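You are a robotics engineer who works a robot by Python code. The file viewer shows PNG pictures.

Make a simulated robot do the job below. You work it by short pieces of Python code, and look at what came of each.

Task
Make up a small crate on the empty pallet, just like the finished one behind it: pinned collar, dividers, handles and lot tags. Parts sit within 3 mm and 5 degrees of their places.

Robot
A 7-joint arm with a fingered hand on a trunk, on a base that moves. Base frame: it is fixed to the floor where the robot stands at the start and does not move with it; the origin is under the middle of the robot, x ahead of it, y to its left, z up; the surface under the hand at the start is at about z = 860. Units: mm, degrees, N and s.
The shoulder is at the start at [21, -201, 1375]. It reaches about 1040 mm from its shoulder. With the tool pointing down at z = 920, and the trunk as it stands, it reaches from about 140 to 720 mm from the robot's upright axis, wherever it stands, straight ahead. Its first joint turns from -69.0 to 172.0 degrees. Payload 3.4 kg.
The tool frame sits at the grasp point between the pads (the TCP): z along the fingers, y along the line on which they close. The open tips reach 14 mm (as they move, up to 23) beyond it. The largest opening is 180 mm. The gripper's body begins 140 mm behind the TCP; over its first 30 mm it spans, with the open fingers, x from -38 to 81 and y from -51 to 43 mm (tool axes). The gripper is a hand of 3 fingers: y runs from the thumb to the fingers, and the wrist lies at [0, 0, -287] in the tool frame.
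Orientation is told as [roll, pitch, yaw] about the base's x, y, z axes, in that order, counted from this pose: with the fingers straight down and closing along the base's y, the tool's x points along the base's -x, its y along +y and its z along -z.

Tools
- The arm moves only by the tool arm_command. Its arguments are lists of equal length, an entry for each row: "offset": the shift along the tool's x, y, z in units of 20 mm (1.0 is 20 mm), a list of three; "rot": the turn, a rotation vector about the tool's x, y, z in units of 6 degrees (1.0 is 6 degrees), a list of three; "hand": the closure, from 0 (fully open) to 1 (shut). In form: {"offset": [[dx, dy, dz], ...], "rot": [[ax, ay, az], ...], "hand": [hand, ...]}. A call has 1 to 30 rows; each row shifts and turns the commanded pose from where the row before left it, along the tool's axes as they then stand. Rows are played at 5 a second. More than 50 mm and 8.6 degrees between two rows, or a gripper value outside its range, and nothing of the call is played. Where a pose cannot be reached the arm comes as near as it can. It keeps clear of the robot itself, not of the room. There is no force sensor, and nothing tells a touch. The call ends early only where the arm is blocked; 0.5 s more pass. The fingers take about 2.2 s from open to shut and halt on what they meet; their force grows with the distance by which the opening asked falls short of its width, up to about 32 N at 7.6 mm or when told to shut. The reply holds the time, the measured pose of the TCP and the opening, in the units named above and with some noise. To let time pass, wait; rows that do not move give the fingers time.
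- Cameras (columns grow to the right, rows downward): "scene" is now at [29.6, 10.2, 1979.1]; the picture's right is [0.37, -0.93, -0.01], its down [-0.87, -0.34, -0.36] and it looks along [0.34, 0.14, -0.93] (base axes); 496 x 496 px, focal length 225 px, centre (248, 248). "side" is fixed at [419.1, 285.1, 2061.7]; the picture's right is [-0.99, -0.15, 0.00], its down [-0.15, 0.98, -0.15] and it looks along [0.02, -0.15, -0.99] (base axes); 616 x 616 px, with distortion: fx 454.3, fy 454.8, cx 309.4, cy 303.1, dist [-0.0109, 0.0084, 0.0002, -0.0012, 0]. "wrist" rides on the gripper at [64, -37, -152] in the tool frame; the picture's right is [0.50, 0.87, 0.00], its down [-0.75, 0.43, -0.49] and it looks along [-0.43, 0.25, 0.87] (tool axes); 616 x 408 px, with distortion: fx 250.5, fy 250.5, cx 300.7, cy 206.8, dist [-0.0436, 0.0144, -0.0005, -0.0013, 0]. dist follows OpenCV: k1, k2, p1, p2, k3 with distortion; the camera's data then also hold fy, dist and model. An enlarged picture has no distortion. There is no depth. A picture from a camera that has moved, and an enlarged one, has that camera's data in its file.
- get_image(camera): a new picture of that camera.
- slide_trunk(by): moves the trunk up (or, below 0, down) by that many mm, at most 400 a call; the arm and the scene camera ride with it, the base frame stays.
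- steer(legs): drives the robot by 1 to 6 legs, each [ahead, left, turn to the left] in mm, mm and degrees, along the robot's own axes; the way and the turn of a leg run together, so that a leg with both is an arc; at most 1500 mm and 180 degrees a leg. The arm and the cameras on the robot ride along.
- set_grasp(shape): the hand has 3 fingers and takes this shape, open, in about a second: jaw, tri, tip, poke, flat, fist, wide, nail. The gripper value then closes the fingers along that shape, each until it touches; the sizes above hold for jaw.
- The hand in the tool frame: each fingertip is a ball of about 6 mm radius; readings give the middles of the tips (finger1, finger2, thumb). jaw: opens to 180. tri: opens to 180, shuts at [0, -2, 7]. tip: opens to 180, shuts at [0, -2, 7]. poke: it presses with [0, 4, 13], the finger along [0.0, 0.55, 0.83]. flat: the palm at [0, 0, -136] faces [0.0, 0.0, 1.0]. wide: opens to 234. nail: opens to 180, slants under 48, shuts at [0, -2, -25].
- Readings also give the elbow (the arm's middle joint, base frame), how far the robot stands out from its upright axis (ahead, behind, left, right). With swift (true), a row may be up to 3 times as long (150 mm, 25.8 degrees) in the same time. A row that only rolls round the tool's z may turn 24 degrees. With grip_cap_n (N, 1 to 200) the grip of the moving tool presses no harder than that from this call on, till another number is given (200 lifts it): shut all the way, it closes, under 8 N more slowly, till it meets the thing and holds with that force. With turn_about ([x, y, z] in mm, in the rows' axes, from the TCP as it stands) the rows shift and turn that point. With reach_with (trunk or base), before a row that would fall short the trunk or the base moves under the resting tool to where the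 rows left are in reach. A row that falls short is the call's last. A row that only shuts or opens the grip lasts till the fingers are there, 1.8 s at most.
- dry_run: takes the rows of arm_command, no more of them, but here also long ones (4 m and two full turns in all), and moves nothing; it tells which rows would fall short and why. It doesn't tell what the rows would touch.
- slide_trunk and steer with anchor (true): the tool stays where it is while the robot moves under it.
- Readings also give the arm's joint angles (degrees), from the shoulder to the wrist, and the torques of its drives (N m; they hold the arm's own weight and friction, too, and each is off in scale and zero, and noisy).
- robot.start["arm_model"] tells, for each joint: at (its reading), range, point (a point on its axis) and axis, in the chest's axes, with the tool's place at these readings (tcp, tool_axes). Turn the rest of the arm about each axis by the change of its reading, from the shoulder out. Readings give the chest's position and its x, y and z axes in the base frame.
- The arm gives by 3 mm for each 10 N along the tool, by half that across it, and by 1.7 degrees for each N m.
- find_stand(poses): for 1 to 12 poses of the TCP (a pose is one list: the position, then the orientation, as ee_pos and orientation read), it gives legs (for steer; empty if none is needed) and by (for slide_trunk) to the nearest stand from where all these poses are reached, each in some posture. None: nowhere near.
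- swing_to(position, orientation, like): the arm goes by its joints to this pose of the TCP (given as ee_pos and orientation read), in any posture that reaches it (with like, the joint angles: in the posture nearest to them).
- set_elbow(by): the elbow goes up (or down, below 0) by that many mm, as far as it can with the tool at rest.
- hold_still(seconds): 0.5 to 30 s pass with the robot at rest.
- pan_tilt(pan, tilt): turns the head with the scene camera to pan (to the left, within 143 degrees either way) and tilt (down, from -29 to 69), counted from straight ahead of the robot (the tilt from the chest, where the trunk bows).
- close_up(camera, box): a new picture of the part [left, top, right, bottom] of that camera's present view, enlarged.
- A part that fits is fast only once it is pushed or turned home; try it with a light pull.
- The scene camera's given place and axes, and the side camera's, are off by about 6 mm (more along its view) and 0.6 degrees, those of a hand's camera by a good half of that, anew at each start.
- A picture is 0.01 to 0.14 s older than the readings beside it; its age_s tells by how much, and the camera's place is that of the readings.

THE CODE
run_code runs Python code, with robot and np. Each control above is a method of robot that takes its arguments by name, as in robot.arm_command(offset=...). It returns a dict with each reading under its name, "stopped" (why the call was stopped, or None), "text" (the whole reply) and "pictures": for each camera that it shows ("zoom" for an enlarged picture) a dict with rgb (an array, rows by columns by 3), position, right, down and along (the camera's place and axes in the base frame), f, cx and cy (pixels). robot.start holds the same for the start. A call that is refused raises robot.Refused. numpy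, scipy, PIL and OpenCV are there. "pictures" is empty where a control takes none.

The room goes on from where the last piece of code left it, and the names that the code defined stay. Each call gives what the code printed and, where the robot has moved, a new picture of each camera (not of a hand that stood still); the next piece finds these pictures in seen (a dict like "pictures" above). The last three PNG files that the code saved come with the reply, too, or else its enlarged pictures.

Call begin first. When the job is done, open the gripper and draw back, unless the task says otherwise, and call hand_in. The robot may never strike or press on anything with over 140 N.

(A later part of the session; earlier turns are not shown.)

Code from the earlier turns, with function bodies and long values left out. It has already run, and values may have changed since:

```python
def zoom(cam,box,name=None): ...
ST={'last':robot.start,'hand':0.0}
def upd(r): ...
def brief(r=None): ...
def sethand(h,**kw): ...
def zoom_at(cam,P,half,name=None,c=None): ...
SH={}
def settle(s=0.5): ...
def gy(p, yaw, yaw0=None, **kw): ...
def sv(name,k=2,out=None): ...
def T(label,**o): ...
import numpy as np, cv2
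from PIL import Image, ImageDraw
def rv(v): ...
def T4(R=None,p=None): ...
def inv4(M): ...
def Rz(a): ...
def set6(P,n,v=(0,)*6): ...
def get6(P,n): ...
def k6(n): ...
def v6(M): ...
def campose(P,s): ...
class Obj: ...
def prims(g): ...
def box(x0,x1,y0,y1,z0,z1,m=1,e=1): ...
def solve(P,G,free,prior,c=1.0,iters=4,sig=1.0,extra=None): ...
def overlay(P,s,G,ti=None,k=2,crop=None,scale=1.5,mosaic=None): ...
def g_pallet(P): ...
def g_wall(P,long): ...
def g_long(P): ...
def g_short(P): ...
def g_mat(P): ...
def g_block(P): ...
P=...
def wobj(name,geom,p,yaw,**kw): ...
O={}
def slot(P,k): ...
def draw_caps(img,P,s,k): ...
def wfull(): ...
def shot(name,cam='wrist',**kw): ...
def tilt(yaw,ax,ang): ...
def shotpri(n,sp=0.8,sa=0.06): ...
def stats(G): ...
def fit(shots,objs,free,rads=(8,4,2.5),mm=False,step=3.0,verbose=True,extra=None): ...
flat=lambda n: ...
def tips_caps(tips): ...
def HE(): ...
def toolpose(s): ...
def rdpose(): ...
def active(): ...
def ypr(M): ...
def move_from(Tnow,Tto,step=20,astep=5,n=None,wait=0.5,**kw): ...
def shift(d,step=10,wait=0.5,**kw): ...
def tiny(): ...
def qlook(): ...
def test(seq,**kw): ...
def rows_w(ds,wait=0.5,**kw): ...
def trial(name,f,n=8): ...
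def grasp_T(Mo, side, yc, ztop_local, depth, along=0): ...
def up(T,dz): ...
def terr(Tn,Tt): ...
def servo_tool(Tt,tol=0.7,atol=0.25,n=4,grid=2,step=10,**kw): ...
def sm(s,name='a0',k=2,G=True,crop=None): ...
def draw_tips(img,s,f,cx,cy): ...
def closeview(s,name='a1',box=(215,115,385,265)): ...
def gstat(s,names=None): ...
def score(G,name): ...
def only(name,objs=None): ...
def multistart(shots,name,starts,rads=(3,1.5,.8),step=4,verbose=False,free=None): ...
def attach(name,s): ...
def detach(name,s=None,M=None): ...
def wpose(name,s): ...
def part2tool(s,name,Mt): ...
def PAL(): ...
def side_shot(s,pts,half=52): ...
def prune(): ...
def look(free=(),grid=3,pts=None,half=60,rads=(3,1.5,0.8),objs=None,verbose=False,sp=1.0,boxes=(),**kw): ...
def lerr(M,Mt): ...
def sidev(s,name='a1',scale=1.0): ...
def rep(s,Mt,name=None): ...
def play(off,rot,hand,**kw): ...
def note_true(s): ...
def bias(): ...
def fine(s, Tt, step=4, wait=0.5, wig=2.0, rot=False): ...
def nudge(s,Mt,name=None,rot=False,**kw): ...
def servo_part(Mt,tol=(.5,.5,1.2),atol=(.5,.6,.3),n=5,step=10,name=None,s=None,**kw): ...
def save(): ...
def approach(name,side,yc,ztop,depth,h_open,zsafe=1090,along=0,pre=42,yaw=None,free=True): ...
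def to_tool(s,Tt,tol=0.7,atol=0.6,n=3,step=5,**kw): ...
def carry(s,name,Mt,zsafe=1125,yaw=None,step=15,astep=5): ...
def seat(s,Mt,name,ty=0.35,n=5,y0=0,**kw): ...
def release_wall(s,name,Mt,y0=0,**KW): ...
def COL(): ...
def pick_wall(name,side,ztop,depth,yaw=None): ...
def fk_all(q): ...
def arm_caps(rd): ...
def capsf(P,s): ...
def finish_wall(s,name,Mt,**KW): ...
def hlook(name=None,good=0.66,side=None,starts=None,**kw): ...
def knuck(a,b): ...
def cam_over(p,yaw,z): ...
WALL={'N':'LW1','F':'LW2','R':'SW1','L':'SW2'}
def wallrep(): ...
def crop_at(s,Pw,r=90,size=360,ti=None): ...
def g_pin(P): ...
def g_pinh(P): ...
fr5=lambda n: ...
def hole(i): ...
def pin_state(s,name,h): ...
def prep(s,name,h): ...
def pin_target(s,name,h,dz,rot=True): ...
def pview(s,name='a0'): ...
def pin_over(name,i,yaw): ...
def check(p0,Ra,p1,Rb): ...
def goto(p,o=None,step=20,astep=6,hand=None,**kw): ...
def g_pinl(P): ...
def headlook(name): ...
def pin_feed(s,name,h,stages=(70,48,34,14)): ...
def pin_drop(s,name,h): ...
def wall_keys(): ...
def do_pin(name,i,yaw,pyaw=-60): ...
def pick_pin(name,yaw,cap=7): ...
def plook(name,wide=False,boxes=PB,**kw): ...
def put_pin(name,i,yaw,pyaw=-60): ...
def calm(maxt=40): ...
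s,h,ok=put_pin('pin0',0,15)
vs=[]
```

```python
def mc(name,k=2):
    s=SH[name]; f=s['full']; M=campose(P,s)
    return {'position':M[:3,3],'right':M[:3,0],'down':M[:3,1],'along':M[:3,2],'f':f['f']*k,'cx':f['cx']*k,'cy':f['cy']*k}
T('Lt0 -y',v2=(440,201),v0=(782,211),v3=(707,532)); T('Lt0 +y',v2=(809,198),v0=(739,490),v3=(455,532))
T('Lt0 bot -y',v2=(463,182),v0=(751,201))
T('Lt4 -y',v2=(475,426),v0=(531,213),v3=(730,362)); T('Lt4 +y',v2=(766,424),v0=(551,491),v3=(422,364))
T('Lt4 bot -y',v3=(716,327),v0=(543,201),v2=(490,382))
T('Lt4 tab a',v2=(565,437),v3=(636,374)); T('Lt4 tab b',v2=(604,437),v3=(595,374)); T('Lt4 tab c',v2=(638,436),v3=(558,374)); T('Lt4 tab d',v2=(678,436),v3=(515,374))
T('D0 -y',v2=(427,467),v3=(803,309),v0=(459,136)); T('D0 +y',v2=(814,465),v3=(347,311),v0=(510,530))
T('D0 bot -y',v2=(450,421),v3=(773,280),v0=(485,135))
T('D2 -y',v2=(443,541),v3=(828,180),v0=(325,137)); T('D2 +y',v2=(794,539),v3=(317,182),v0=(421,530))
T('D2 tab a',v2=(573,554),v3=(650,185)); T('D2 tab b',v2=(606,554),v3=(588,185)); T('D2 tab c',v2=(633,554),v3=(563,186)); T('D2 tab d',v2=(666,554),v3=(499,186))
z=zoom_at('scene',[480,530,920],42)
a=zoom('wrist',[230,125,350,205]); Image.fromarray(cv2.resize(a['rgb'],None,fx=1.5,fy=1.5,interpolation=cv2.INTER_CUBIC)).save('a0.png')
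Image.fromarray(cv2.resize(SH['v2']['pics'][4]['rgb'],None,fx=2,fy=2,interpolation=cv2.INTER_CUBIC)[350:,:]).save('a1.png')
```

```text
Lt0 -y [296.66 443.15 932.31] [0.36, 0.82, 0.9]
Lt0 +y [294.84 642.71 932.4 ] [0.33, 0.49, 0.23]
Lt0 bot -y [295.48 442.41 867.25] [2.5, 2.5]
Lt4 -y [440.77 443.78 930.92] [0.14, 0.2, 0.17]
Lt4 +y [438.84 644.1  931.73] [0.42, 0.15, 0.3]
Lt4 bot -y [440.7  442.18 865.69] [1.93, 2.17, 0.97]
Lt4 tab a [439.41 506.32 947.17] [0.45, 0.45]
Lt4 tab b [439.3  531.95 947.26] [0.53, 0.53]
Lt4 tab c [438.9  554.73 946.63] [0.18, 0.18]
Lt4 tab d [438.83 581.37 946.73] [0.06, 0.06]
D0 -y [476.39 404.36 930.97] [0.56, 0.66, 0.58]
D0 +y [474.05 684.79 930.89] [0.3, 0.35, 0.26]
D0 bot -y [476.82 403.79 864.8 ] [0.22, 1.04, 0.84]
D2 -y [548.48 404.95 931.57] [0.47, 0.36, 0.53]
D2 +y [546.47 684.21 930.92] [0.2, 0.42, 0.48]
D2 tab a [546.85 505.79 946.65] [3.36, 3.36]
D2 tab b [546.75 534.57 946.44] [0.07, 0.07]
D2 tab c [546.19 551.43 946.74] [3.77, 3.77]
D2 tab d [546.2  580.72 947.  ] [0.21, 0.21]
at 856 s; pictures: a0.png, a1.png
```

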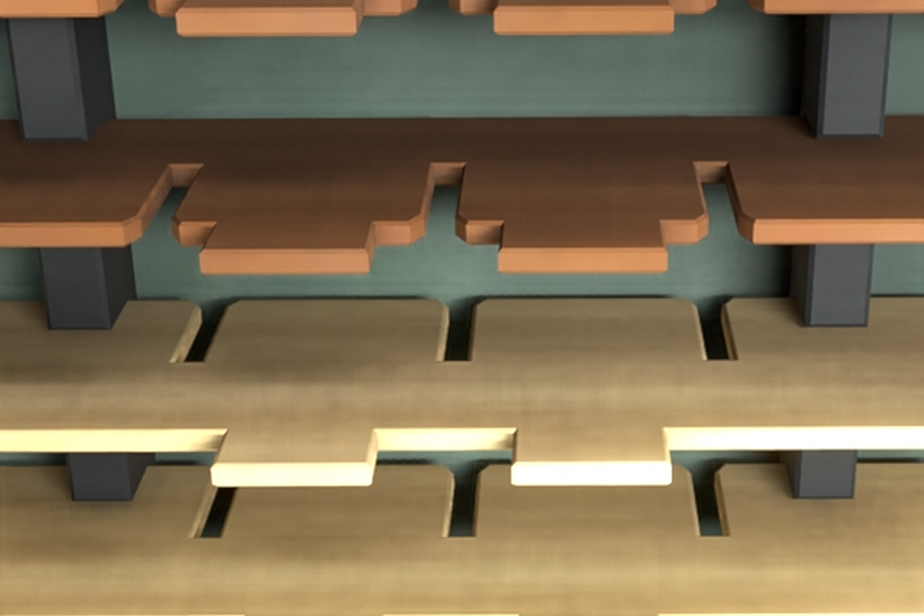

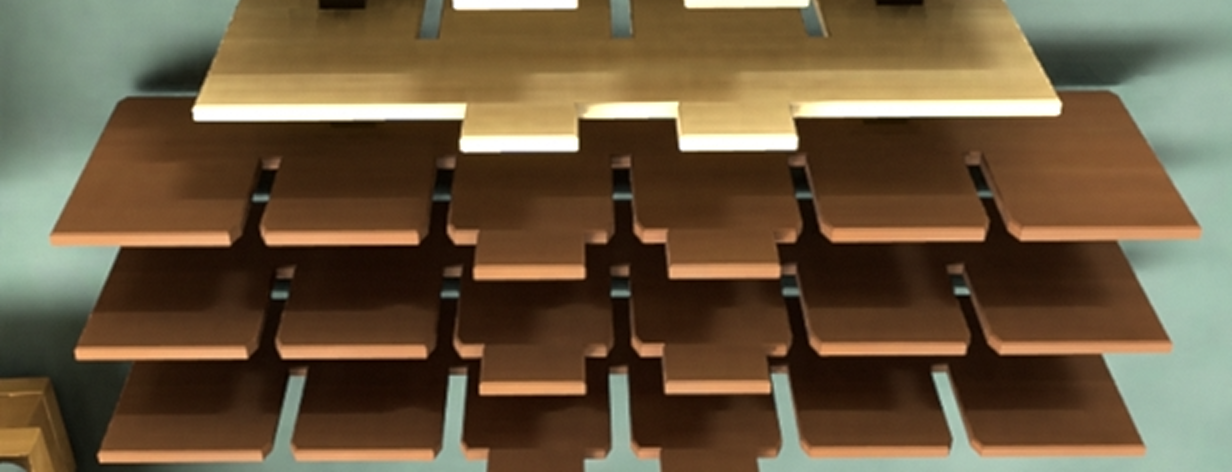

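```python
msrc2=r'''
def g_div(P,dark):
    t=P['dt']/2; H=P['dh']; sw=P['sw']/2; L=P['DL'] if dark else P['TL']
    gs=[i*P['lp'] for i in(-2,-1,0,1,2)] if dark else [i*P['dp'] for i in(-1,0,1)]
    ed=[-L]+[v for q in gs for v in(q-sw,q+sw)]+[L]; g=[]
    zs=P['dsd'] if dark else P['dsl']; m=7 if dark else 8
    g.append(box(-t,t,-L,L,0,zs,m) if dark else box(-t,t,-L,L,zs,H,m))
    for i in range(0,len(ed),2): g.append(box(-t,t,ed[i],ed[i+1],zs,H,m) if dark else box(-t,t,ed[i],ed[i+1],0,zs,m))
    c=(P['lp'] if dark else P['dp'])/2
    for s in(-1,1): g.append(box(-t,t,s*c-P['tw'],s*c+P['tw'],H,H+P['th'],m))
    return g
def g_dark(P): return g_div(P,True)
def g_light(P): return g_div(P,False)
'''
open('model.py','a').write(msrc2); exec(msrc2)
P.update(dt=3.8,dh=66,sw=5,DL=140,TL=100,dsd=33,dsl=33,tw=13,th=15.5)
for i in range(5): O['T%d'%i]=wobj('T%d'%i,g_light,[295.8+36*i,543+.3*i,865.3],0.5)
for i in range(3): O['D%d'%i]=wobj('D%d'%i,g_dark,[475.4+36*i,544.6,865.3],0.5)
O['drail']=Obj('drail',lambda P:[box(283,560,-7+o,7+o,860,877,1,0) for o in(475,613)],lambda P:T4(Rz(0.5),[4.7,-3.7,0]),use=False)
DV=['T%d'%i for i in range(5)]+['D%d'%i for i in range(3)]
dd=['dt','dh','sw','DL','TL','dsd','dsl','tw','th']
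fr=sum([k6('S'+n) for n in vs],[])+sum([k6(d) for d in DV],[])
G,sd=fit(vs,active(),fr,rads=(1.5,1),mm=True)
G,sd=fit(vs,active(),fr+dd,rads=(1.5,1,.7),mm=True)
print({k:round(float(P[k]),2) for k in dd})
for d in DV: print(d,v6(O[d].pose(P)))
Image.fromarray(overlay(P,SH['v3'],G,ti=4,scale=2)).save('a0.png')
# finished crate's dividers
def dslot(P,k,z): return T4(Rz(0),[(int(k[1])-1)*P['dp'],0,z]) if k[0]=='D' else T4(Rz(-90),[0,(int(k[1])-2)*P['lp'],z])
P['cdz']=6;P['clz']=6
O['cin']=Obj('cin',lambda P:[box(-31,31,-175,-133,50,95,1,0),box(-31,31,133,175,50,95,1,0),box(-113,-111,-31,31,34,100,1,0),box(111,113,-31,31,34,100,1,0)],lambda P:O['cpal'].pose(P),use=False)
for d in DV: O['c'+d]=Obj('c'+d,g_dark if d[0]=='D' else g_light,lambda P,d=d:O['cpal'].pose(P)@dslot(P,d,P['cdz'] if d[0]=='D' else P['clz']))
cob=[o for k,o in O.items() if k[0]=='c']
G,sd=fit(['c1','c2','p2','t1'],cob,['cdz','clz'],rads=(2,1,.7),mm=True); print(P['cdz'],P['clz'],P['PH'])
Image.fromarray(overlay(P,SH['c2'],G,ti=4,scale=2)).save('a1.png')
```

```text
{'v0': (3111, 0.39), 'v1': (4774, 0.37), 'v2': (3711, 0.41), 'v3': (3411, 0.56)}
{'v0': (3105, 0.27), 'v1': (4763, 0.28), 'v2': (3734, 0.31), 'v3': (3403, 0.33)}
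{'dt': 3.96, 'dh': 64.93, 'sw': 5.68, 'DL': 140.16, 'TL': 100.02, 'dsd': 31.67, 'dsl': 33.57, 'tw': 12.88, 'th': 14.0}
T0 [295.36 542.82 866.87  -0.13   0.08   0.49]
T1 [331.42 543.05 866.9   -0.07   0.04   0.48]
T2 [367.39 543.35 866.76  -0.02   0.03   0.48]
T3 [403.45 543.64 866.72  -0.05   0.01   0.5 ]
T4 [439.47 543.93 866.79  -0.09   0.01   0.47]
D0 [475.63 544.31 866.7   -0.06  -0.05   0.46]
D1 [511.67 544.68 866.82  -0.04  -0.1    0.46]
D2 [547.72 544.97 866.76  -0.04  -0.15   0.45]
{'c1': (2610, 0.39), 'c2': (2725, 0.36), 'p2': (2048, 0.26), 't1': (1884, 0.34)}
6.250222341071494 8.861546768492277 5.786599923998262
at 856 s; pictures: a0.png, a1.png
```

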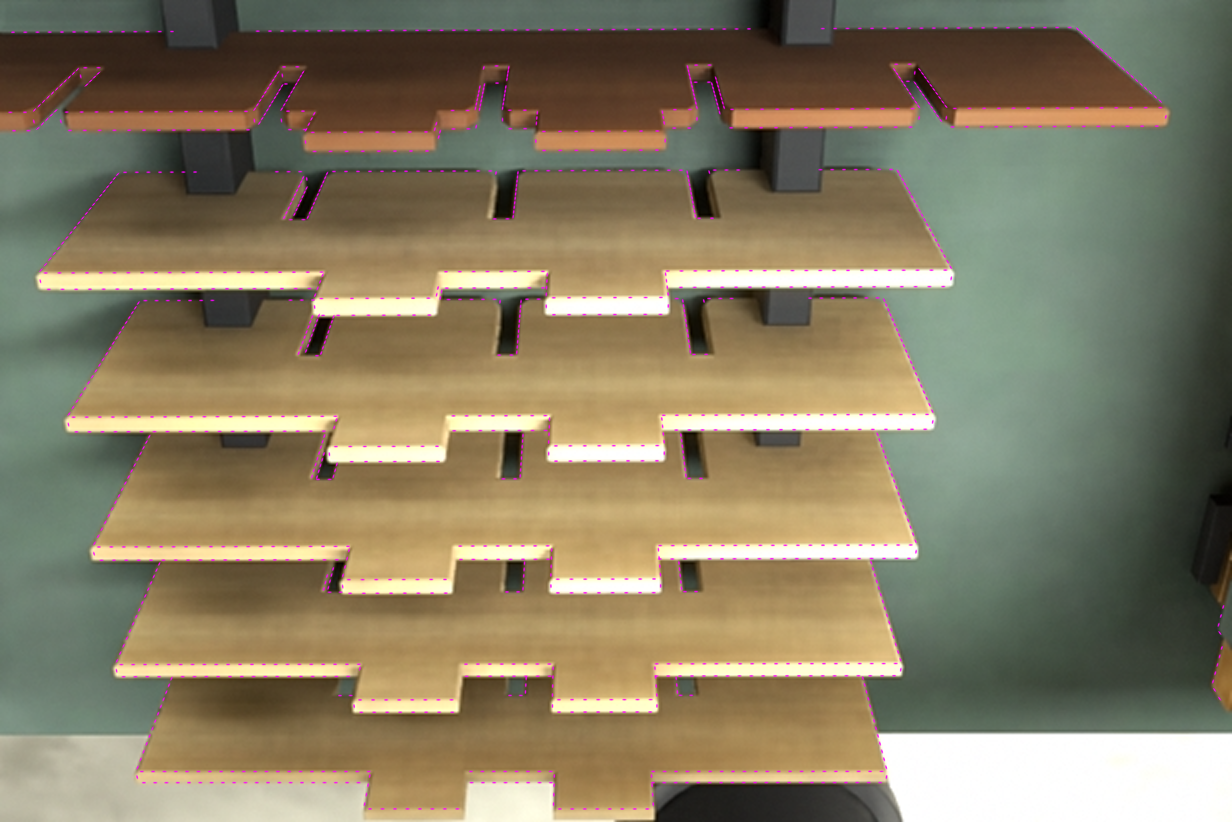

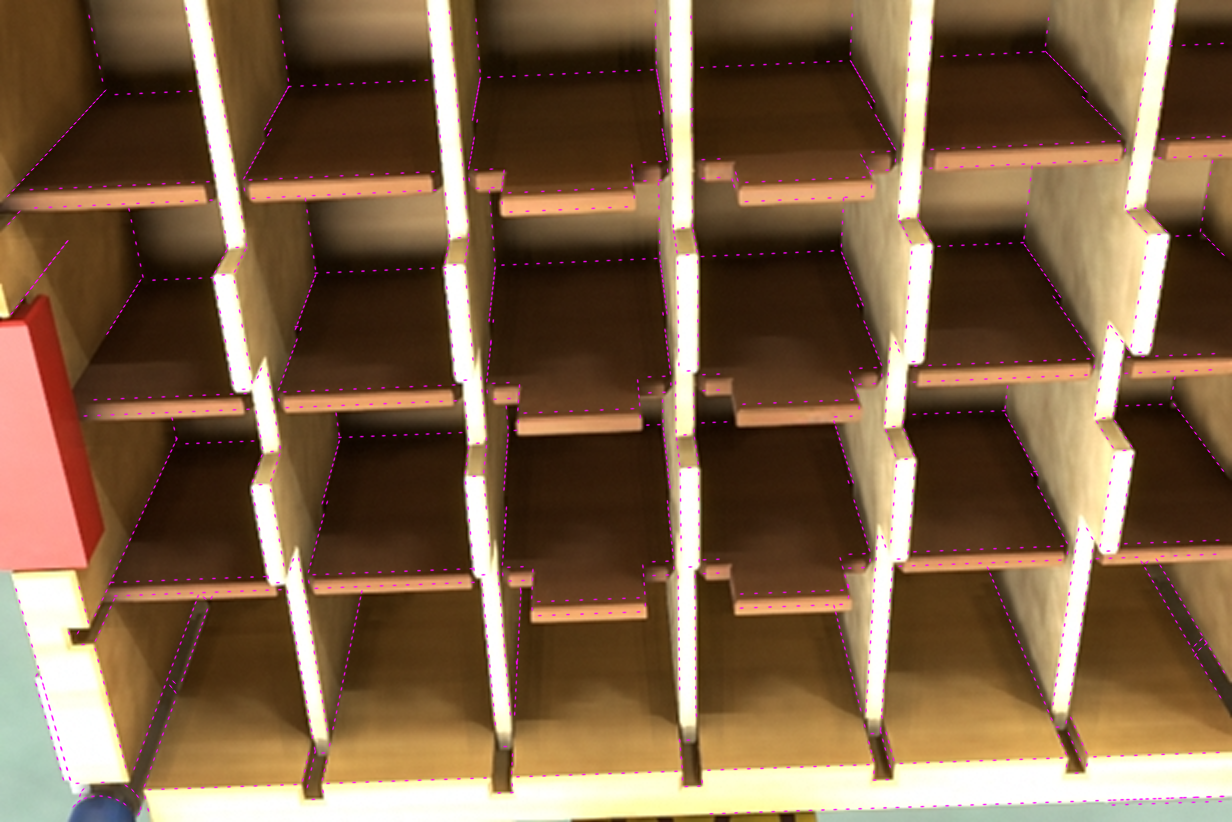

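```python
cob=[o if o.name.startswith('cT') else Obj(o.name,o.geom,o.pose,False,False) for k,o in O.items() if k[0]=='c']
for z in(4.5,6,7.5,9,10.5):
    P['clz']=z; G,sd=fit(['c1','c2','p2','t1'],cob,['clz'],rads=(.7,.5),mm=True,verbose=False); print(z,round(P['clz'],2),np.mean([score(G,'cT%d'%i) for i in range(5)]).round(2))
P.update(dt=4,dh=65,sw=5.6,DL=140,TL=100,tw=13,th=14)
CDIV={k:O.pop(k) for k in list(O) if k[:2] in('cT','cD')}
O['cin']=Obj('cin',lambda P:[box(-95,95,-135,135,8,71,1,0),box(-50,50,-95,95,8,86,1,0),box(-31,31,-175,-133,50,95,1,0),box(-31,31,133,175,50,95,1,0),box(-113,-111,-31,31,34,100,1,0),box(111,113,-31,31,34,100,1,0)],lambda P:O['cpal'].pose(P),use=False)
def div_approach(name,depth,yaw=90,side=-1):
    al=-(P['lp'] if name[0]=='D' else P['dp'])/2*(1 if side<0 else -1)
    s,Tg=approach(name,side,-4.5,79,depth,0.905,zsafe=1060,along=al,pre=30+depth,yaw=yaw)
    s=to_tool(s,up(Tg,23+depth),tol=0.9)
    s=to_tool(s,Tg,tol=0.8)
    return s,Tg
s,Tg=div_approach('D2',10); brief()
s=hlook('D2'); print(s['sc'],v6(O['D2'].pose(P)),v6(O['D1'].pose(P))); closeview(s)
```

```text
4.5 4.65 0.42
6 8.52 0.77
7.5 8.85 0.83
9 8.87 0.83
10.5 8.87 0.83
  above [ 0.98 -2.65 -0.1  -0.29  0.22  0.15] sc 0.91 [547.51 545.19 866.77   0.11   0.06   0.41]
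  tool err [ 0.36  0.69 -0.47 -0.3   0.21  0.16]
  tool err [-0.39  0.54  0.82 -0.33  0.22  0.17]
t 864.5 pos [542.9, 523.1, 935.2] ori [-0.4, -0.3, 90.5] w 15.1 stop None 
   q [74.2, 5.3, -95.3, 77.2, 75.5, -79.8, -106.8] elb [348.0, 216.1, 1291.3] tips [[13.1, 7.1, 6.2], [-13.2, 7.5, 8.1], [0.1, -14.9, 7.5]]
0.7728544010462985 [547.48 544.85 867.27   0.15   0.14   0.37] [511.67 544.68 866.82  -0.04  -0.1    0.46]
at 865 s; pictures: scene, wrist, side, a1.png
```

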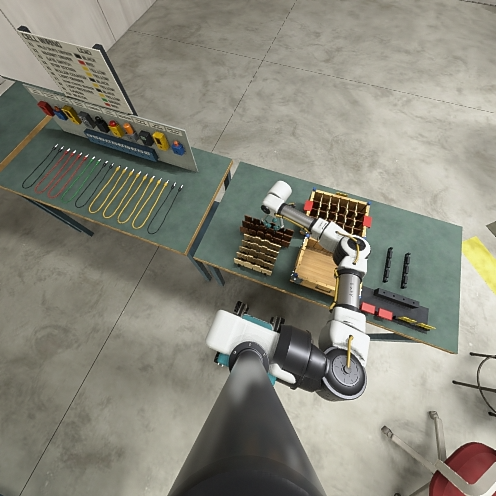

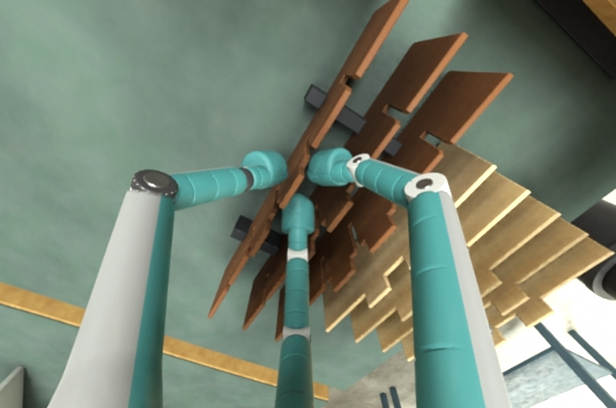

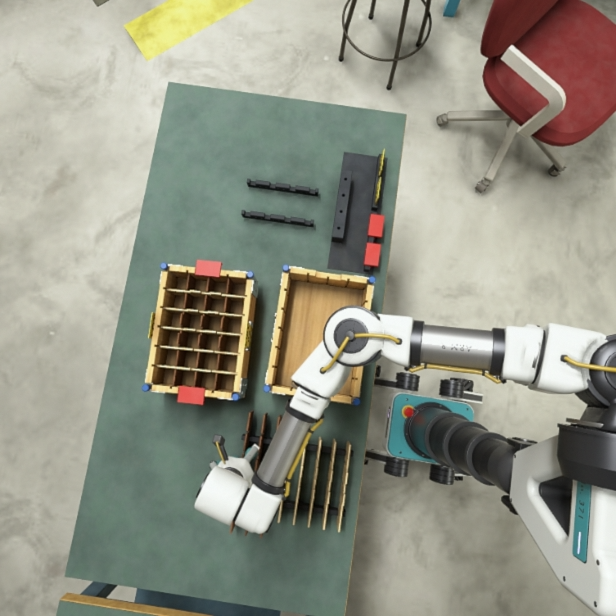

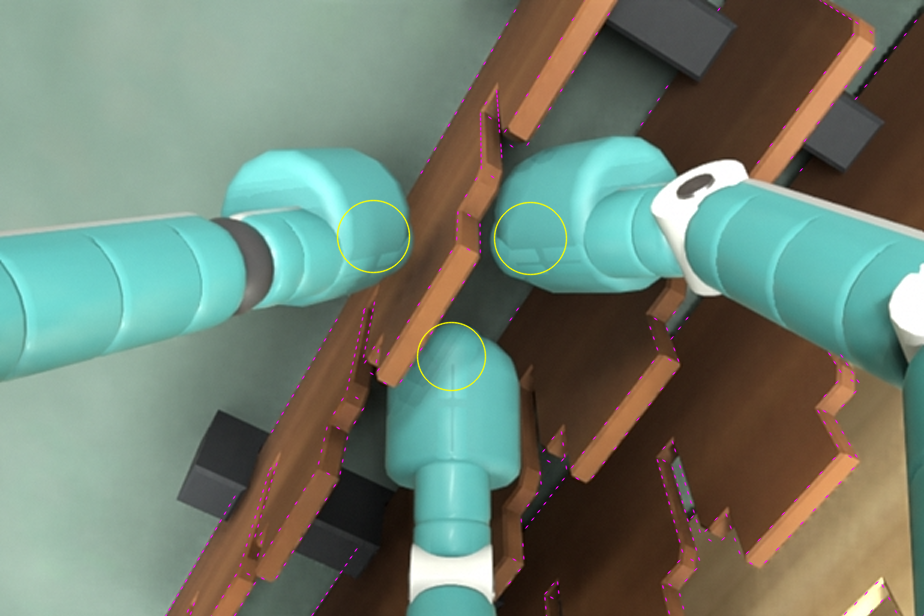

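```python
DST=[(0,0,0,0,0,0),(0,0,0,0,1.5,0),(0,0,0,0,-1.5,0),(0,0,0,0,0,1),(0,0,0,0,0,-1),(0,0,0,1,0,0),(0,0,0,-1,0,0),(1.5,0,0,0,0,0),(-1.5,0,0,0,0,0),(2,0,0,0,-1.6,0),(-2,0,0,0,1.6,0)]
DB=[(270,0,450,120),(210,90,390,210),(170,190,350,330)]
def div_grip(s,name,Tg):
    fine(s,Tg@T4(None,[0,-2.5,0]),wig=0)
    sethand(1.0); settle(.5); brief()
    s=hlook(name,starts=DST,grid=2,boxes=DB); print(s['sc'],v6(O[name].pose(P))); attach(name,s)
    shift([0,0,22],step=5)
    s=hlook(starts=DST,grid=2,boxes=DB); print(s['sc'],v6(wpose(name,s)),get6(P,name)); brief()
    return s
s=div_grip(s,'D2',Tg)
settle(2); s=hlook(starts=DST,grid=2,boxes=DB); print(s['sc'],v6(wpose('D2',s)),get6(P,'D2'))
sm(s,k=3,crop=(500,0,1400,1000))
```

```text
t 867.1 pos [545.7, 521.8, 933.8] ori [-0.3, -0.3, 90.4] w 4.2 stop None 
   q [74.2, 5.1, -95.3, 76.5, 75.7, -79.8, -107.3] elb [346.2, 217.3, 1295.2] tips [[2.9, 5.4, 5.9], [-3.3, 5.8, 5.8], [0.7, -5.7, 5.9]]
0.7681302224579037 [548.08 543.57 868.07  -0.38  -1.59   0.33]
0.7641280309437614 [548.91 541.53 891.86  -1.48  -2.39   0.34] [ 0.68 -1.12 -0.38 -1.06 -0.74 -0.01]
t 869.2 pos [544.5, 520.5, 958.6] ori [-0.2, -0.2, 90.3] w 4.3 stop None 
   q [75.8, 5.9, -94.0, 78.7, 76.7, -81.8, -106.5] elb [349.8, 212.6, 1302.9] tips [[2.9, 5.4, 5.9], [-3.3, 5.8, 5.8], [-0.1, -5.1, 6.4]]
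0.8027476670432087 [548.79 541.39 890.81  -1.57  -2.51   0.35] [ 0.61 -1.28 -1.33 -1.14 -0.87 -0.01]
at 871 s; pictures: scene, wrist, side, a0.png
```

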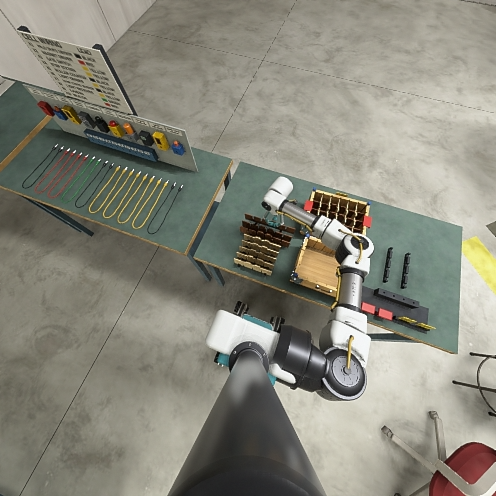

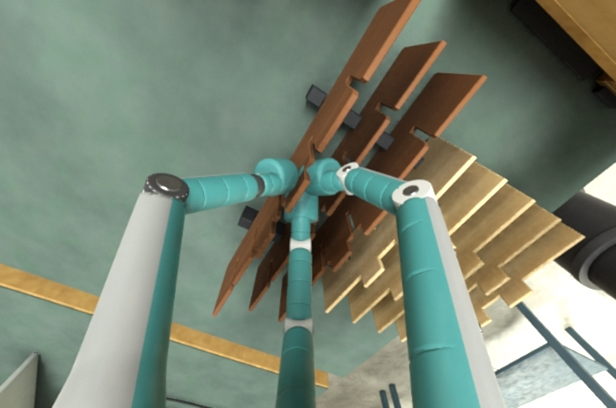

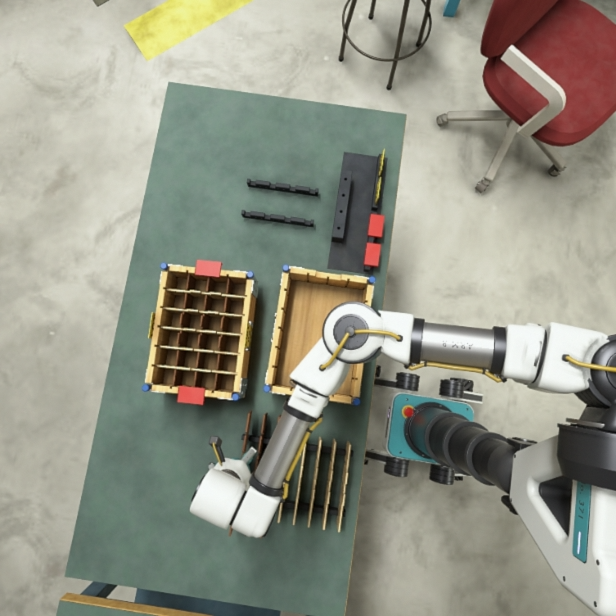

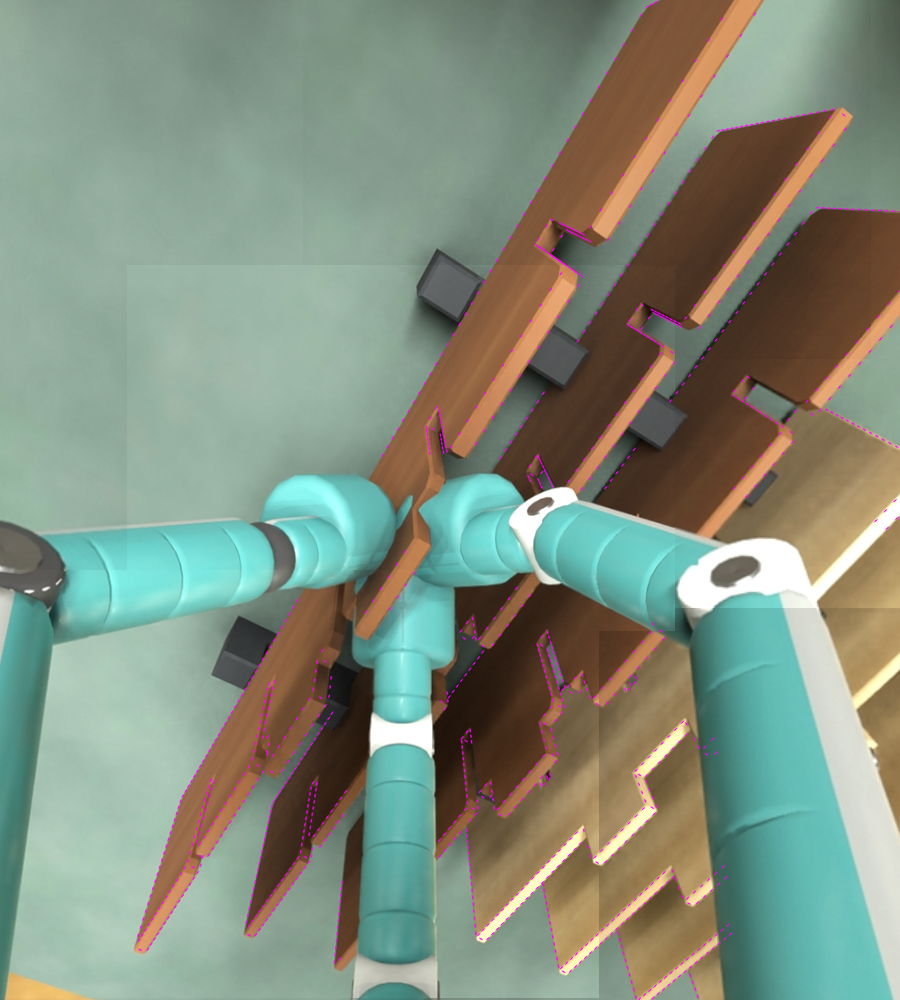

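```python
def groove_frame(k):
    i=int(k[1]); H=P['H']
    if k[0]=='D':
        x=(i-1)*49; a=(O['SW1'].pose(P)@[4.5,-x,H,1])[:3]; b=(O['SW2'].pose(P)@[4.5,x,H,1])[:3]
    else:
        y=(i-2)*46; a=(O['LW1'].pose(P)@[4.5,y,H,1])[:3]; b=(O['LW2'].pose(P)@[4.5,-y,H,1])[:3]
    d=b-a; yaw=np.degrees(np.arctan2(d[1],d[0]))-90
    return T4(Rz(yaw),np.r_[((a+b)/2)[:2],PAL()[2,3]+89.6]),np.linalg.norm(d[:2])+5
def ends(s,name,F):
    L=(P['DL'] if name[0]=='D' else P['TL'])-2; M=inv4(F)@wpose(name,s)
    return (M@[0,-L,0,1])[:3],(M@[0,L,0,1])[:3],v6(M)
def drep(s,name,F):
    a,b,e=ends(s,name,F)
    print('  lat %.2f %.2f  len %.2f  z %.1f %.1f  ang'%(a[0],b[0],e[1],a[2],b[2]),e[3:],'sc %.2f'%s['sc'],'inh',get6(P,name),'tq',ST['last']['joint torques'][:3]); return a,b,e
F,span=groove_frame('D0'); print(v6(F),span)
carry(s,'D2',F@T4(None,[0,0,40]),zsafe=1125,yaw=90); brief()
DK=dict(starts=DST,grid=2,boxes=DB,side=[(0,-125,10),(0,125,10)])
s=hlook(**DK); drep(s,'D2',F)
move_from(toolpose(s),part2tool(s,'D2',F@T4(rv([-1,0,0]),[0,0,14])),step=8)
s=hlook(**DK); drep(s,'D2',F)
s['G'],sd=fit([s['name'],s['side']['name']],active(),k6('S'+s['name'])+wall_keys()+k6('D2'),rads=(1,.6),mm=True)
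wallrep(); F,span=groove_frame('D0'); print(v6(F),span); drep(s,'D2',F)
sidev(s); sm(s,k=2,crop=(0,0,1232,760))
```

```text
[359.31 193.16 995.66   0.     0.     0.62] 281.6547782434641
t 881.0 pos [361.7, 168.3, 1126.3] ori [0.5, -0.2, 90.8] w 4.3 stop None 
   q [81.4, 67.5, -76.1, 137.9, 92.4, -96.7, -111.0] elb [147.4, -120.0, 1373.3] tips [[2.9, 5.4, 5.9], [-3.3, 5.8, 5.8], [0.5, -5.1, 5.5]]
  lat 6.24 5.79  len -4.63  z 69.8 59.3  ang [-2.17 -1.85  0.13] sc 0.69 inh [ 1.11 -1.63  0.54 -1.48 -0.89 -0.17] tq [14.5, 2.56, 8.13]
  lat 2.30 1.47  len -0.08  z 15.8 9.5  ang [-1.3  -0.61  0.18] sc 0.71 inh [ 0.96 -1.69  0.   -1.67 -0.89 -0.15] tq [14.71, 4.01, 8.12]
{'L230': (2595, 0.25), 'L230s': (512, 0.16)}
N [ 0.28  0.14 -0.1  -0.02  0.03 -0.04]
F [ 0.28 -0.01  0.1   0.01  0.1   0.04]
R [ 0.18 -0.55  0.05 -0.07  0.07 -0.05]
L [-0.32 -0.07  0.01  0.04  0.09 -0.04]
  knuckles [-103.8  -143.85] [0.29 0.17]
  knuckles [ 103.75 -143.99] [0.74 0.14]
  knuckles [103.55 144.01] [0.35 0.17]
  knuckles [-103.6   144.15] [-0.5   0.16]
[359.62 193.21 995.66   0.     0.     0.62] 281.87317422146134
  lat 2.46 1.08  len -0.08  z 16.0 8.6  ang [-1.53 -0.58  0.29] sc 0.71 inh [ 0.88 -1.61 -0.29 -1.92 -0.89 -0.07] tq [14.71, 4.01, 8.12]
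at 884 s; pictures: scene, wrist, side, a1.png, a0.png
```

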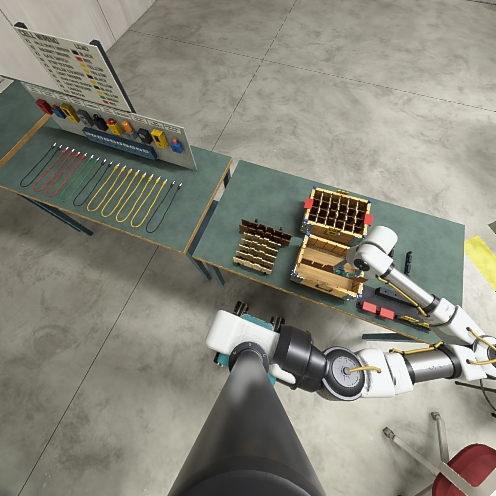

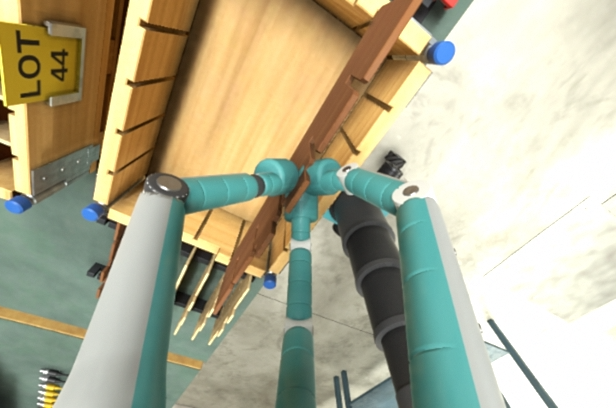

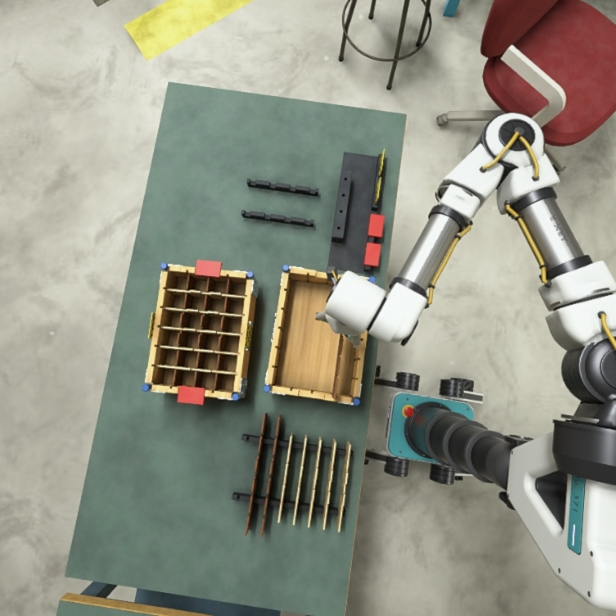

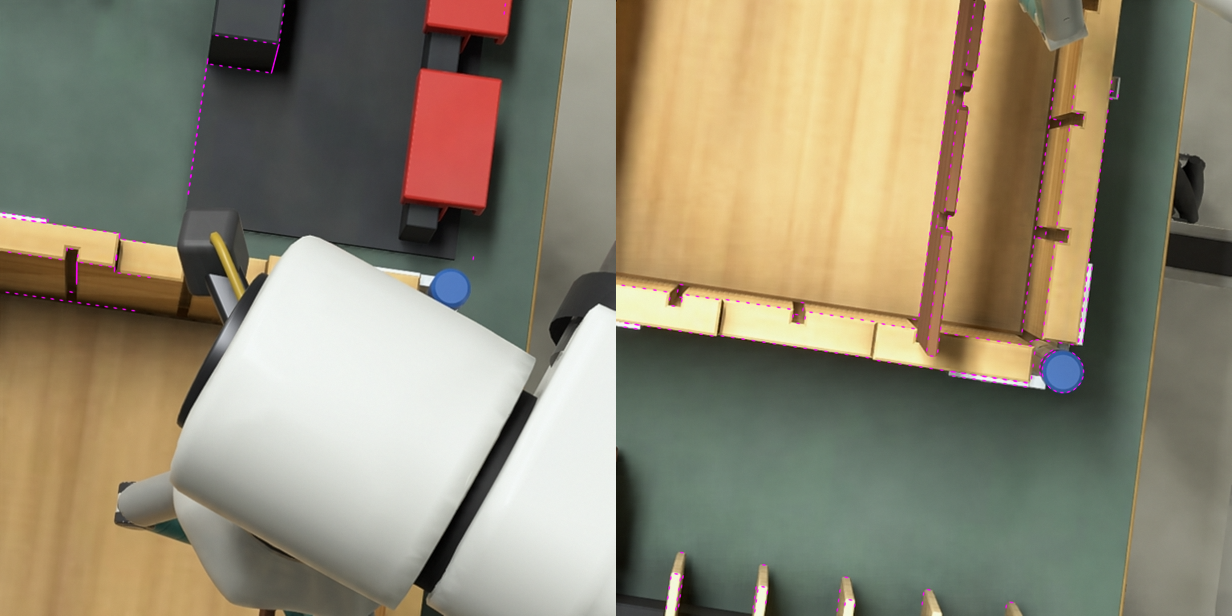

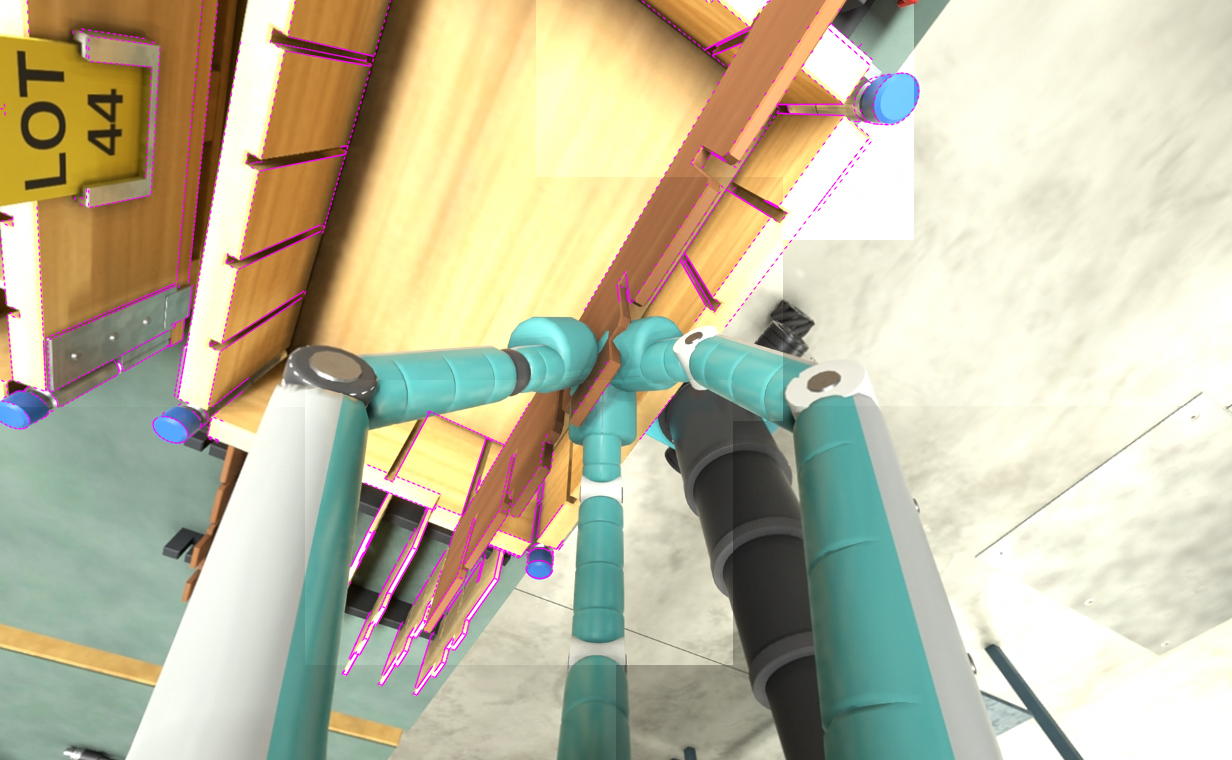

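```python
def end_pts(name,Tt,F):
    L=(P['DL'] if name[0]=='D' else P['TL'])-8
    return [(F@[0,sg*L,0,1])[:3] for sg in(-1,1)]
def dlook(name,F,side=True,good=0.66,extra=None,n_it=3):
    L=(P['DL'] if name[0]=='D' else P['TL'])
    s=hlook(name,good=good,starts=DST,grid=2,boxes=DB[:3],pts=end_pts(name,None,F),half=52,side=[(0,L-25,10)] if side else None)
    names=[s['name']]+([s['side']['name']] if side else [])
    ob=[o if o.name in(name,'pal') or o.name in WALL.values() or o.name[:3]=='pin' or o.name in ST.get('placed',[]) else Obj(o.name,o.geom,o.pose,o.held,False) for o in active()]
    s['G'],s['sd']=fit(names,ob,k6('S'+s['name'])+k6(name)+(extra or []),rads=(.7,)*n_it,mm=True,step=1.6,verbose=False)
    return s
def endview(s,name,F,out='a0',r=110,size=440,marks=True):
    ims=[]
    for Pw in end_pts(name,None,F):
        X=(inv4(campose(P,s))@np.r_[Pw,1])[:3]; best=None
        for ti,p in enumerate(s['pics']):
            u,v=p['f']*X[0]/X[2]+p['cx'],p['f']*X[1]/X[2]+p['cy']; h,w=p['rgb'].shape[:2]
            if -20<u<w+20 and -20<v<h+20 and(best is None or p['f']>best[0]): best=(p['f'],ti,u,v)
        if best is None: continue
        _,ti,u,v=best; k=size/(2*r); img=overlay(P,s,s['G'] if marks else [],ti=ti,scale=k)
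        ims.append(cv2.warpAffine(img,np.array([[1,0,size/2-round(k*u)],[0,1,size/2-round(k*v)]],float),(size,size)))
    if 'side' in s:
        p=s['side']['pics'][0]; X=(inv4(campose(P,s['side']))@np.r_[end_pts(name,None,F)[1],1])[:3]; u,v=p['f']*X[0]/X[2]+p['cx'],p['f']*X[1]/X[2]+p['cy']; k=4
        img=overlay(P,s['side'],s['G'] if marks else [],ti=0,scale=k); ims.append(cv2.warpAffine(img,np.array([[1,0,size/2-round(k*u)],[0,1,size/2-round(k*v)]],float),(size,size)))
    Image.fromarray(np.concatenate(ims,1)).save(out+'.png')
nudge(s,F@T4(rv([-1,0,0]),[0,0,6]),rot=True)
s=dlook('D2',F); drep(s,'D2',F); endview(s,'D2',F)
print({k:round(float(v),2) for k,v in s['sd'].items()})
for nm in([s['name']],):
    b=get6(P,'D2'); bs=get6(P,'S'+s['name'])
    fit(nm,active(),k6('S'+s['name'])+k6('D2'),rads=(.7,.7),mm=True,step=1.6,verbose=False); drep(s,'D2',F); set6(P,'D2',b); set6(P,'S'+s['name'],bs)
```

```text
lat -1.96 -1.09  len -1.45  z 8.9 2.8  ang [-1.26  0.36 -0.19] sc 0.77 inh [ 0.82 -1.73 -0.45 -2.1  -0.87 -0.05] tq [13.93, 3.91, 8.31]
{'SL231.x': 0.1, 'SL231.y': 0.1, 'SL231.z': 0.03, 'SL231.a': 0.02, 'SL231.b': 0.02, 'SL231.c': 0.01, 'D2.x': 0.04, 'D2.y': 0.05, 'D2.z': 0.1, 'D2.a': 0.06, 'D2.b': 0.05, 'D2.c': 0.01}
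  lat -1.95 -1.23  len -1.45  z 9.0 2.5  ang [-1.35  0.34 -0.15] sc 0.77 inh [ 0.78 -1.74 -0.57 -2.18 -0.87 -0.03] tq [13.93, 3.91, 8.31]
at 885 s; pictures: scene, wrist, side, a0.png
```

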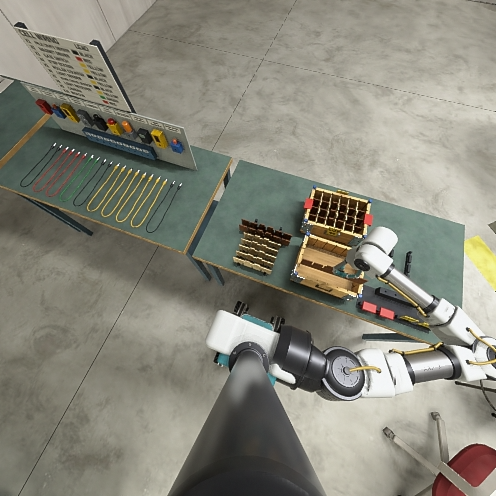

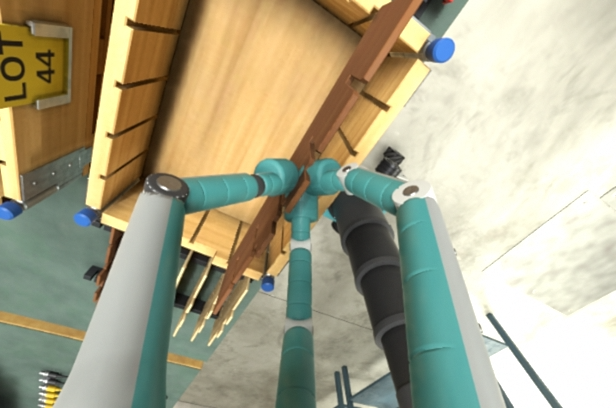

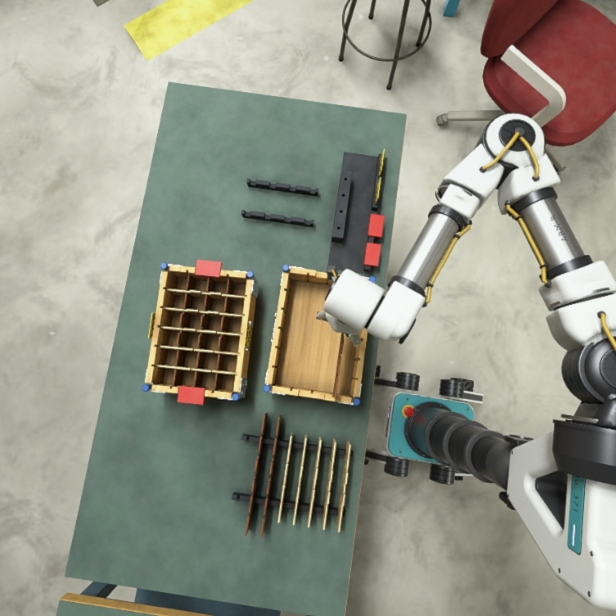

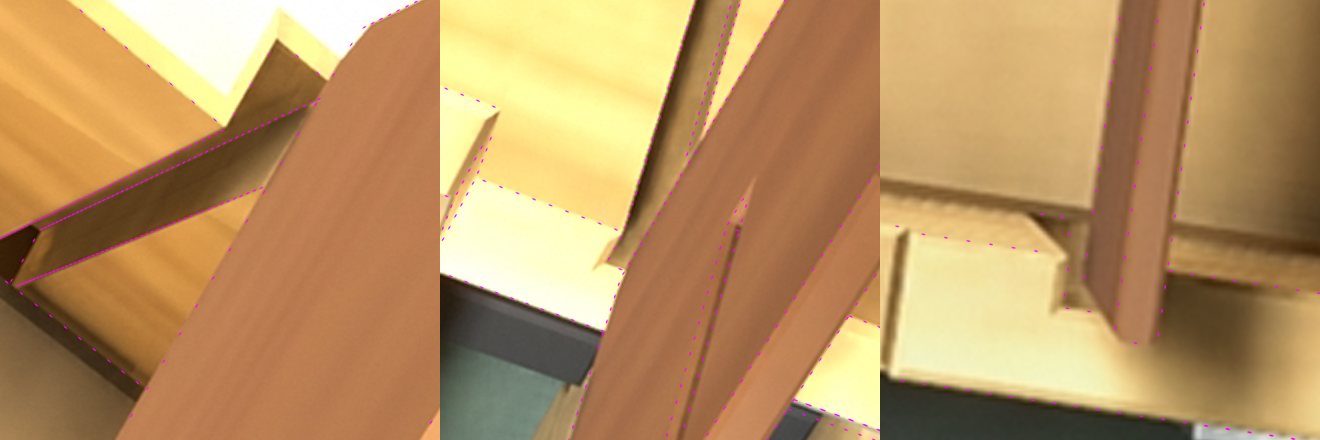

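```python
def dmove(s,name,F,d,R=None,wig=2.0,step=3):
    # d: shift of the divider's bottom middle in groove axes; R: turn (rotation vector, groove axes) about that point
    M=wpose(name,s); Mt=M.copy()
    if R is not None: Mt[:3,:3]=F[:3,:3]@rv(R)@F[:3,:3].T@M[:3,:3]
    Mt[:3,3]+=F[:3,:3]@np.array(d,float)
    return fine(s,Mt@inv4(M)@toolpose(s),step=step,wig=wig,rot=R is not None)
def div_align(s,name,F,tilt=-1.0,n=10,zb=2.0,**kw):
    for k in range(n):
        a,b,e=ends(s,name,F)
        rot_ok=abs(e[5])<0.2 and abs(e[4])<0.9 and abs(e[3]-tilt)<0.55
        if rot_ok and abs(b[0])<0.4 and abs(a[0])<0.9 and abs(e[1])<0.65 and b[2]<zb+1.5: return s,True
        if s['sc']<0.5: return s,False
        if rot_ok: dmove(s,name,F,[-(0.75*b[0]+0.25*a[0]),-e[1],zb-b[2]])
        else:
            L=138 if name[0]=='D' else 98
            dmove(s,name,F,[-e[0],-e[1],zb+.5-L*np.radians(tilt)-e[2]],R=[(tilt-e[3])*(abs(e[3]-tilt)>.3),-e[4]*(abs(e[4])>.4),-e[5]*(0.8 if abs(e[5])>.12 else 0)])
        s=dlook(name,F,**kw); drep(s,name,F)
    return s,False
s,ok=div_align(s,'D2',F); print(ok)
if ok:
    a,b,e=ends(s,'D2',F); dmove(s,'D2',F,[-b[0]*.6,-e[1]*.6,-b[2]-2.8],wig=0); s=dlook('D2',F); drep(s,'D2',F)
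endview(s,'D2',F)
```

```text
lat -0.83 -0.03  len 0.54  z 7.4 1.3  ang [-1.27  0.36 -0.17] sc 0.77 inh [ 0.82 -1.73 -0.45 -2.11 -0.88 -0.05] tq [14.41, 4.24, 8.12]
True
  lat -0.53 0.21  len -0.23  z 2.1 -4.5  ang [-1.36  0.32 -0.16] sc 0.79 inh [ 0.82 -1.75 -0.56 -2.19 -0.89 -0.04] tq [14.02, 4.38, 8.08]
at 887 s; pictures: scene, wrist, side, a0.png
```

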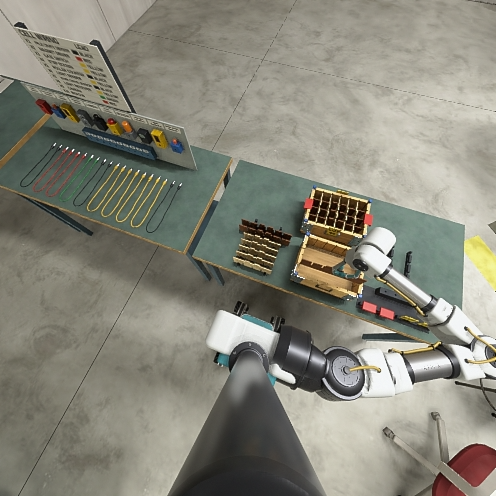

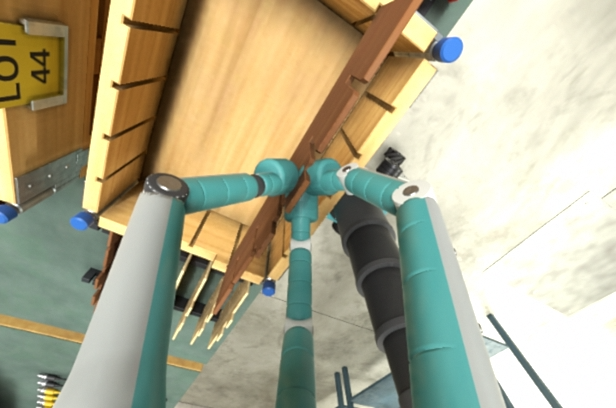

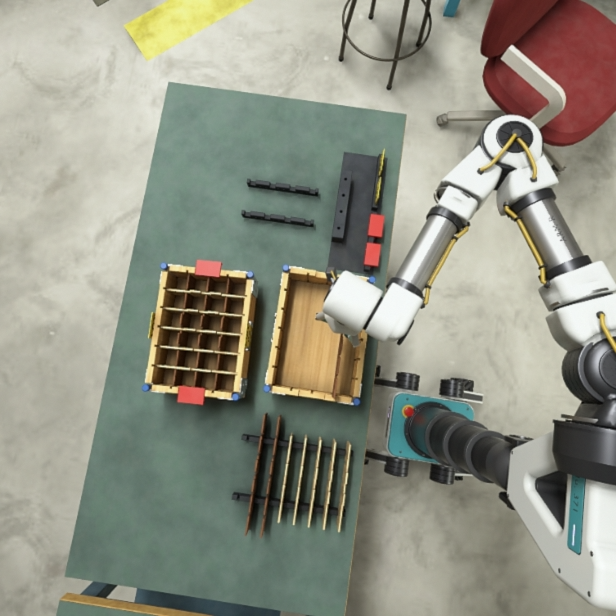

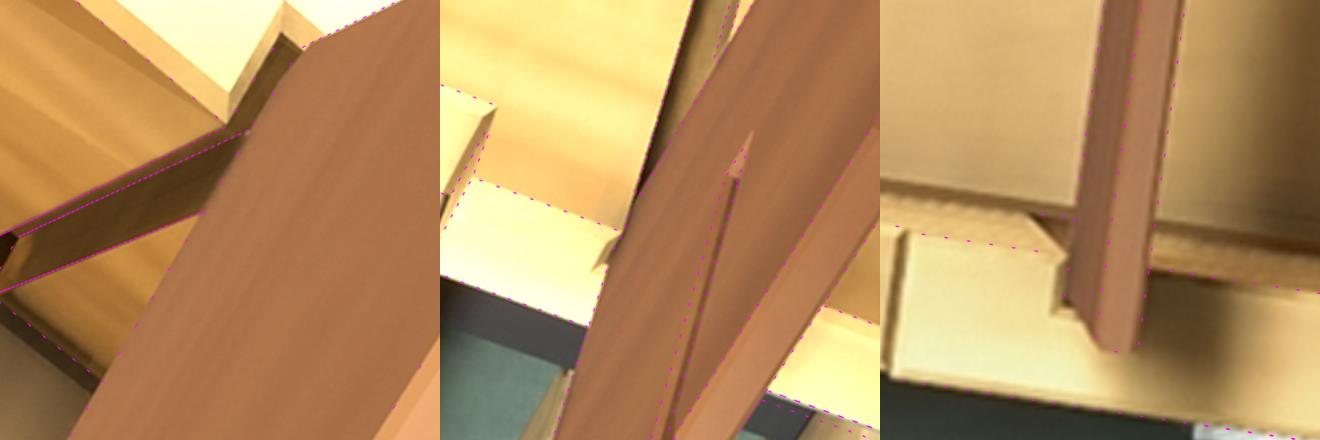

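```python
a,b,e=ends(s,'D2',F); dmove(s,'D2',F,[-a[0],-e[1],-a[2]-3],wig=0); s=dlook('D2',F); a,b,e=drep(s,'D2',F)
if a[2]<-1.5:
    dmove(s,'D2',F,[-e[0],-e[1],-8],R=[-e[3],-e[4]*0,0],wig=0); s=dlook('D2',F); a,b,e=drep(s,'D2',F)
endview(s,'D2',F)
```

```text
lat -0.53 0.17  len 0.42  z -3.3 -10.0  ang [-1.39  0.26 -0.15] sc 0.77 inh [ 0.82 -1.87 -0.75 -2.23 -0.95 -0.03] tq [14.62, 4.46, 8.21]
  lat -0.32 0.48  len 0.55  z -14.7 -12.9  ang [ 0.37  0.03 -0.17] sc 0.76 inh [ 0.77 -2.04 -1.01 -2.14 -0.98  0.01] tq [14.42, 4.3, 8.17]
at 890 s; pictures: scene, wrist, side, a0.png
```

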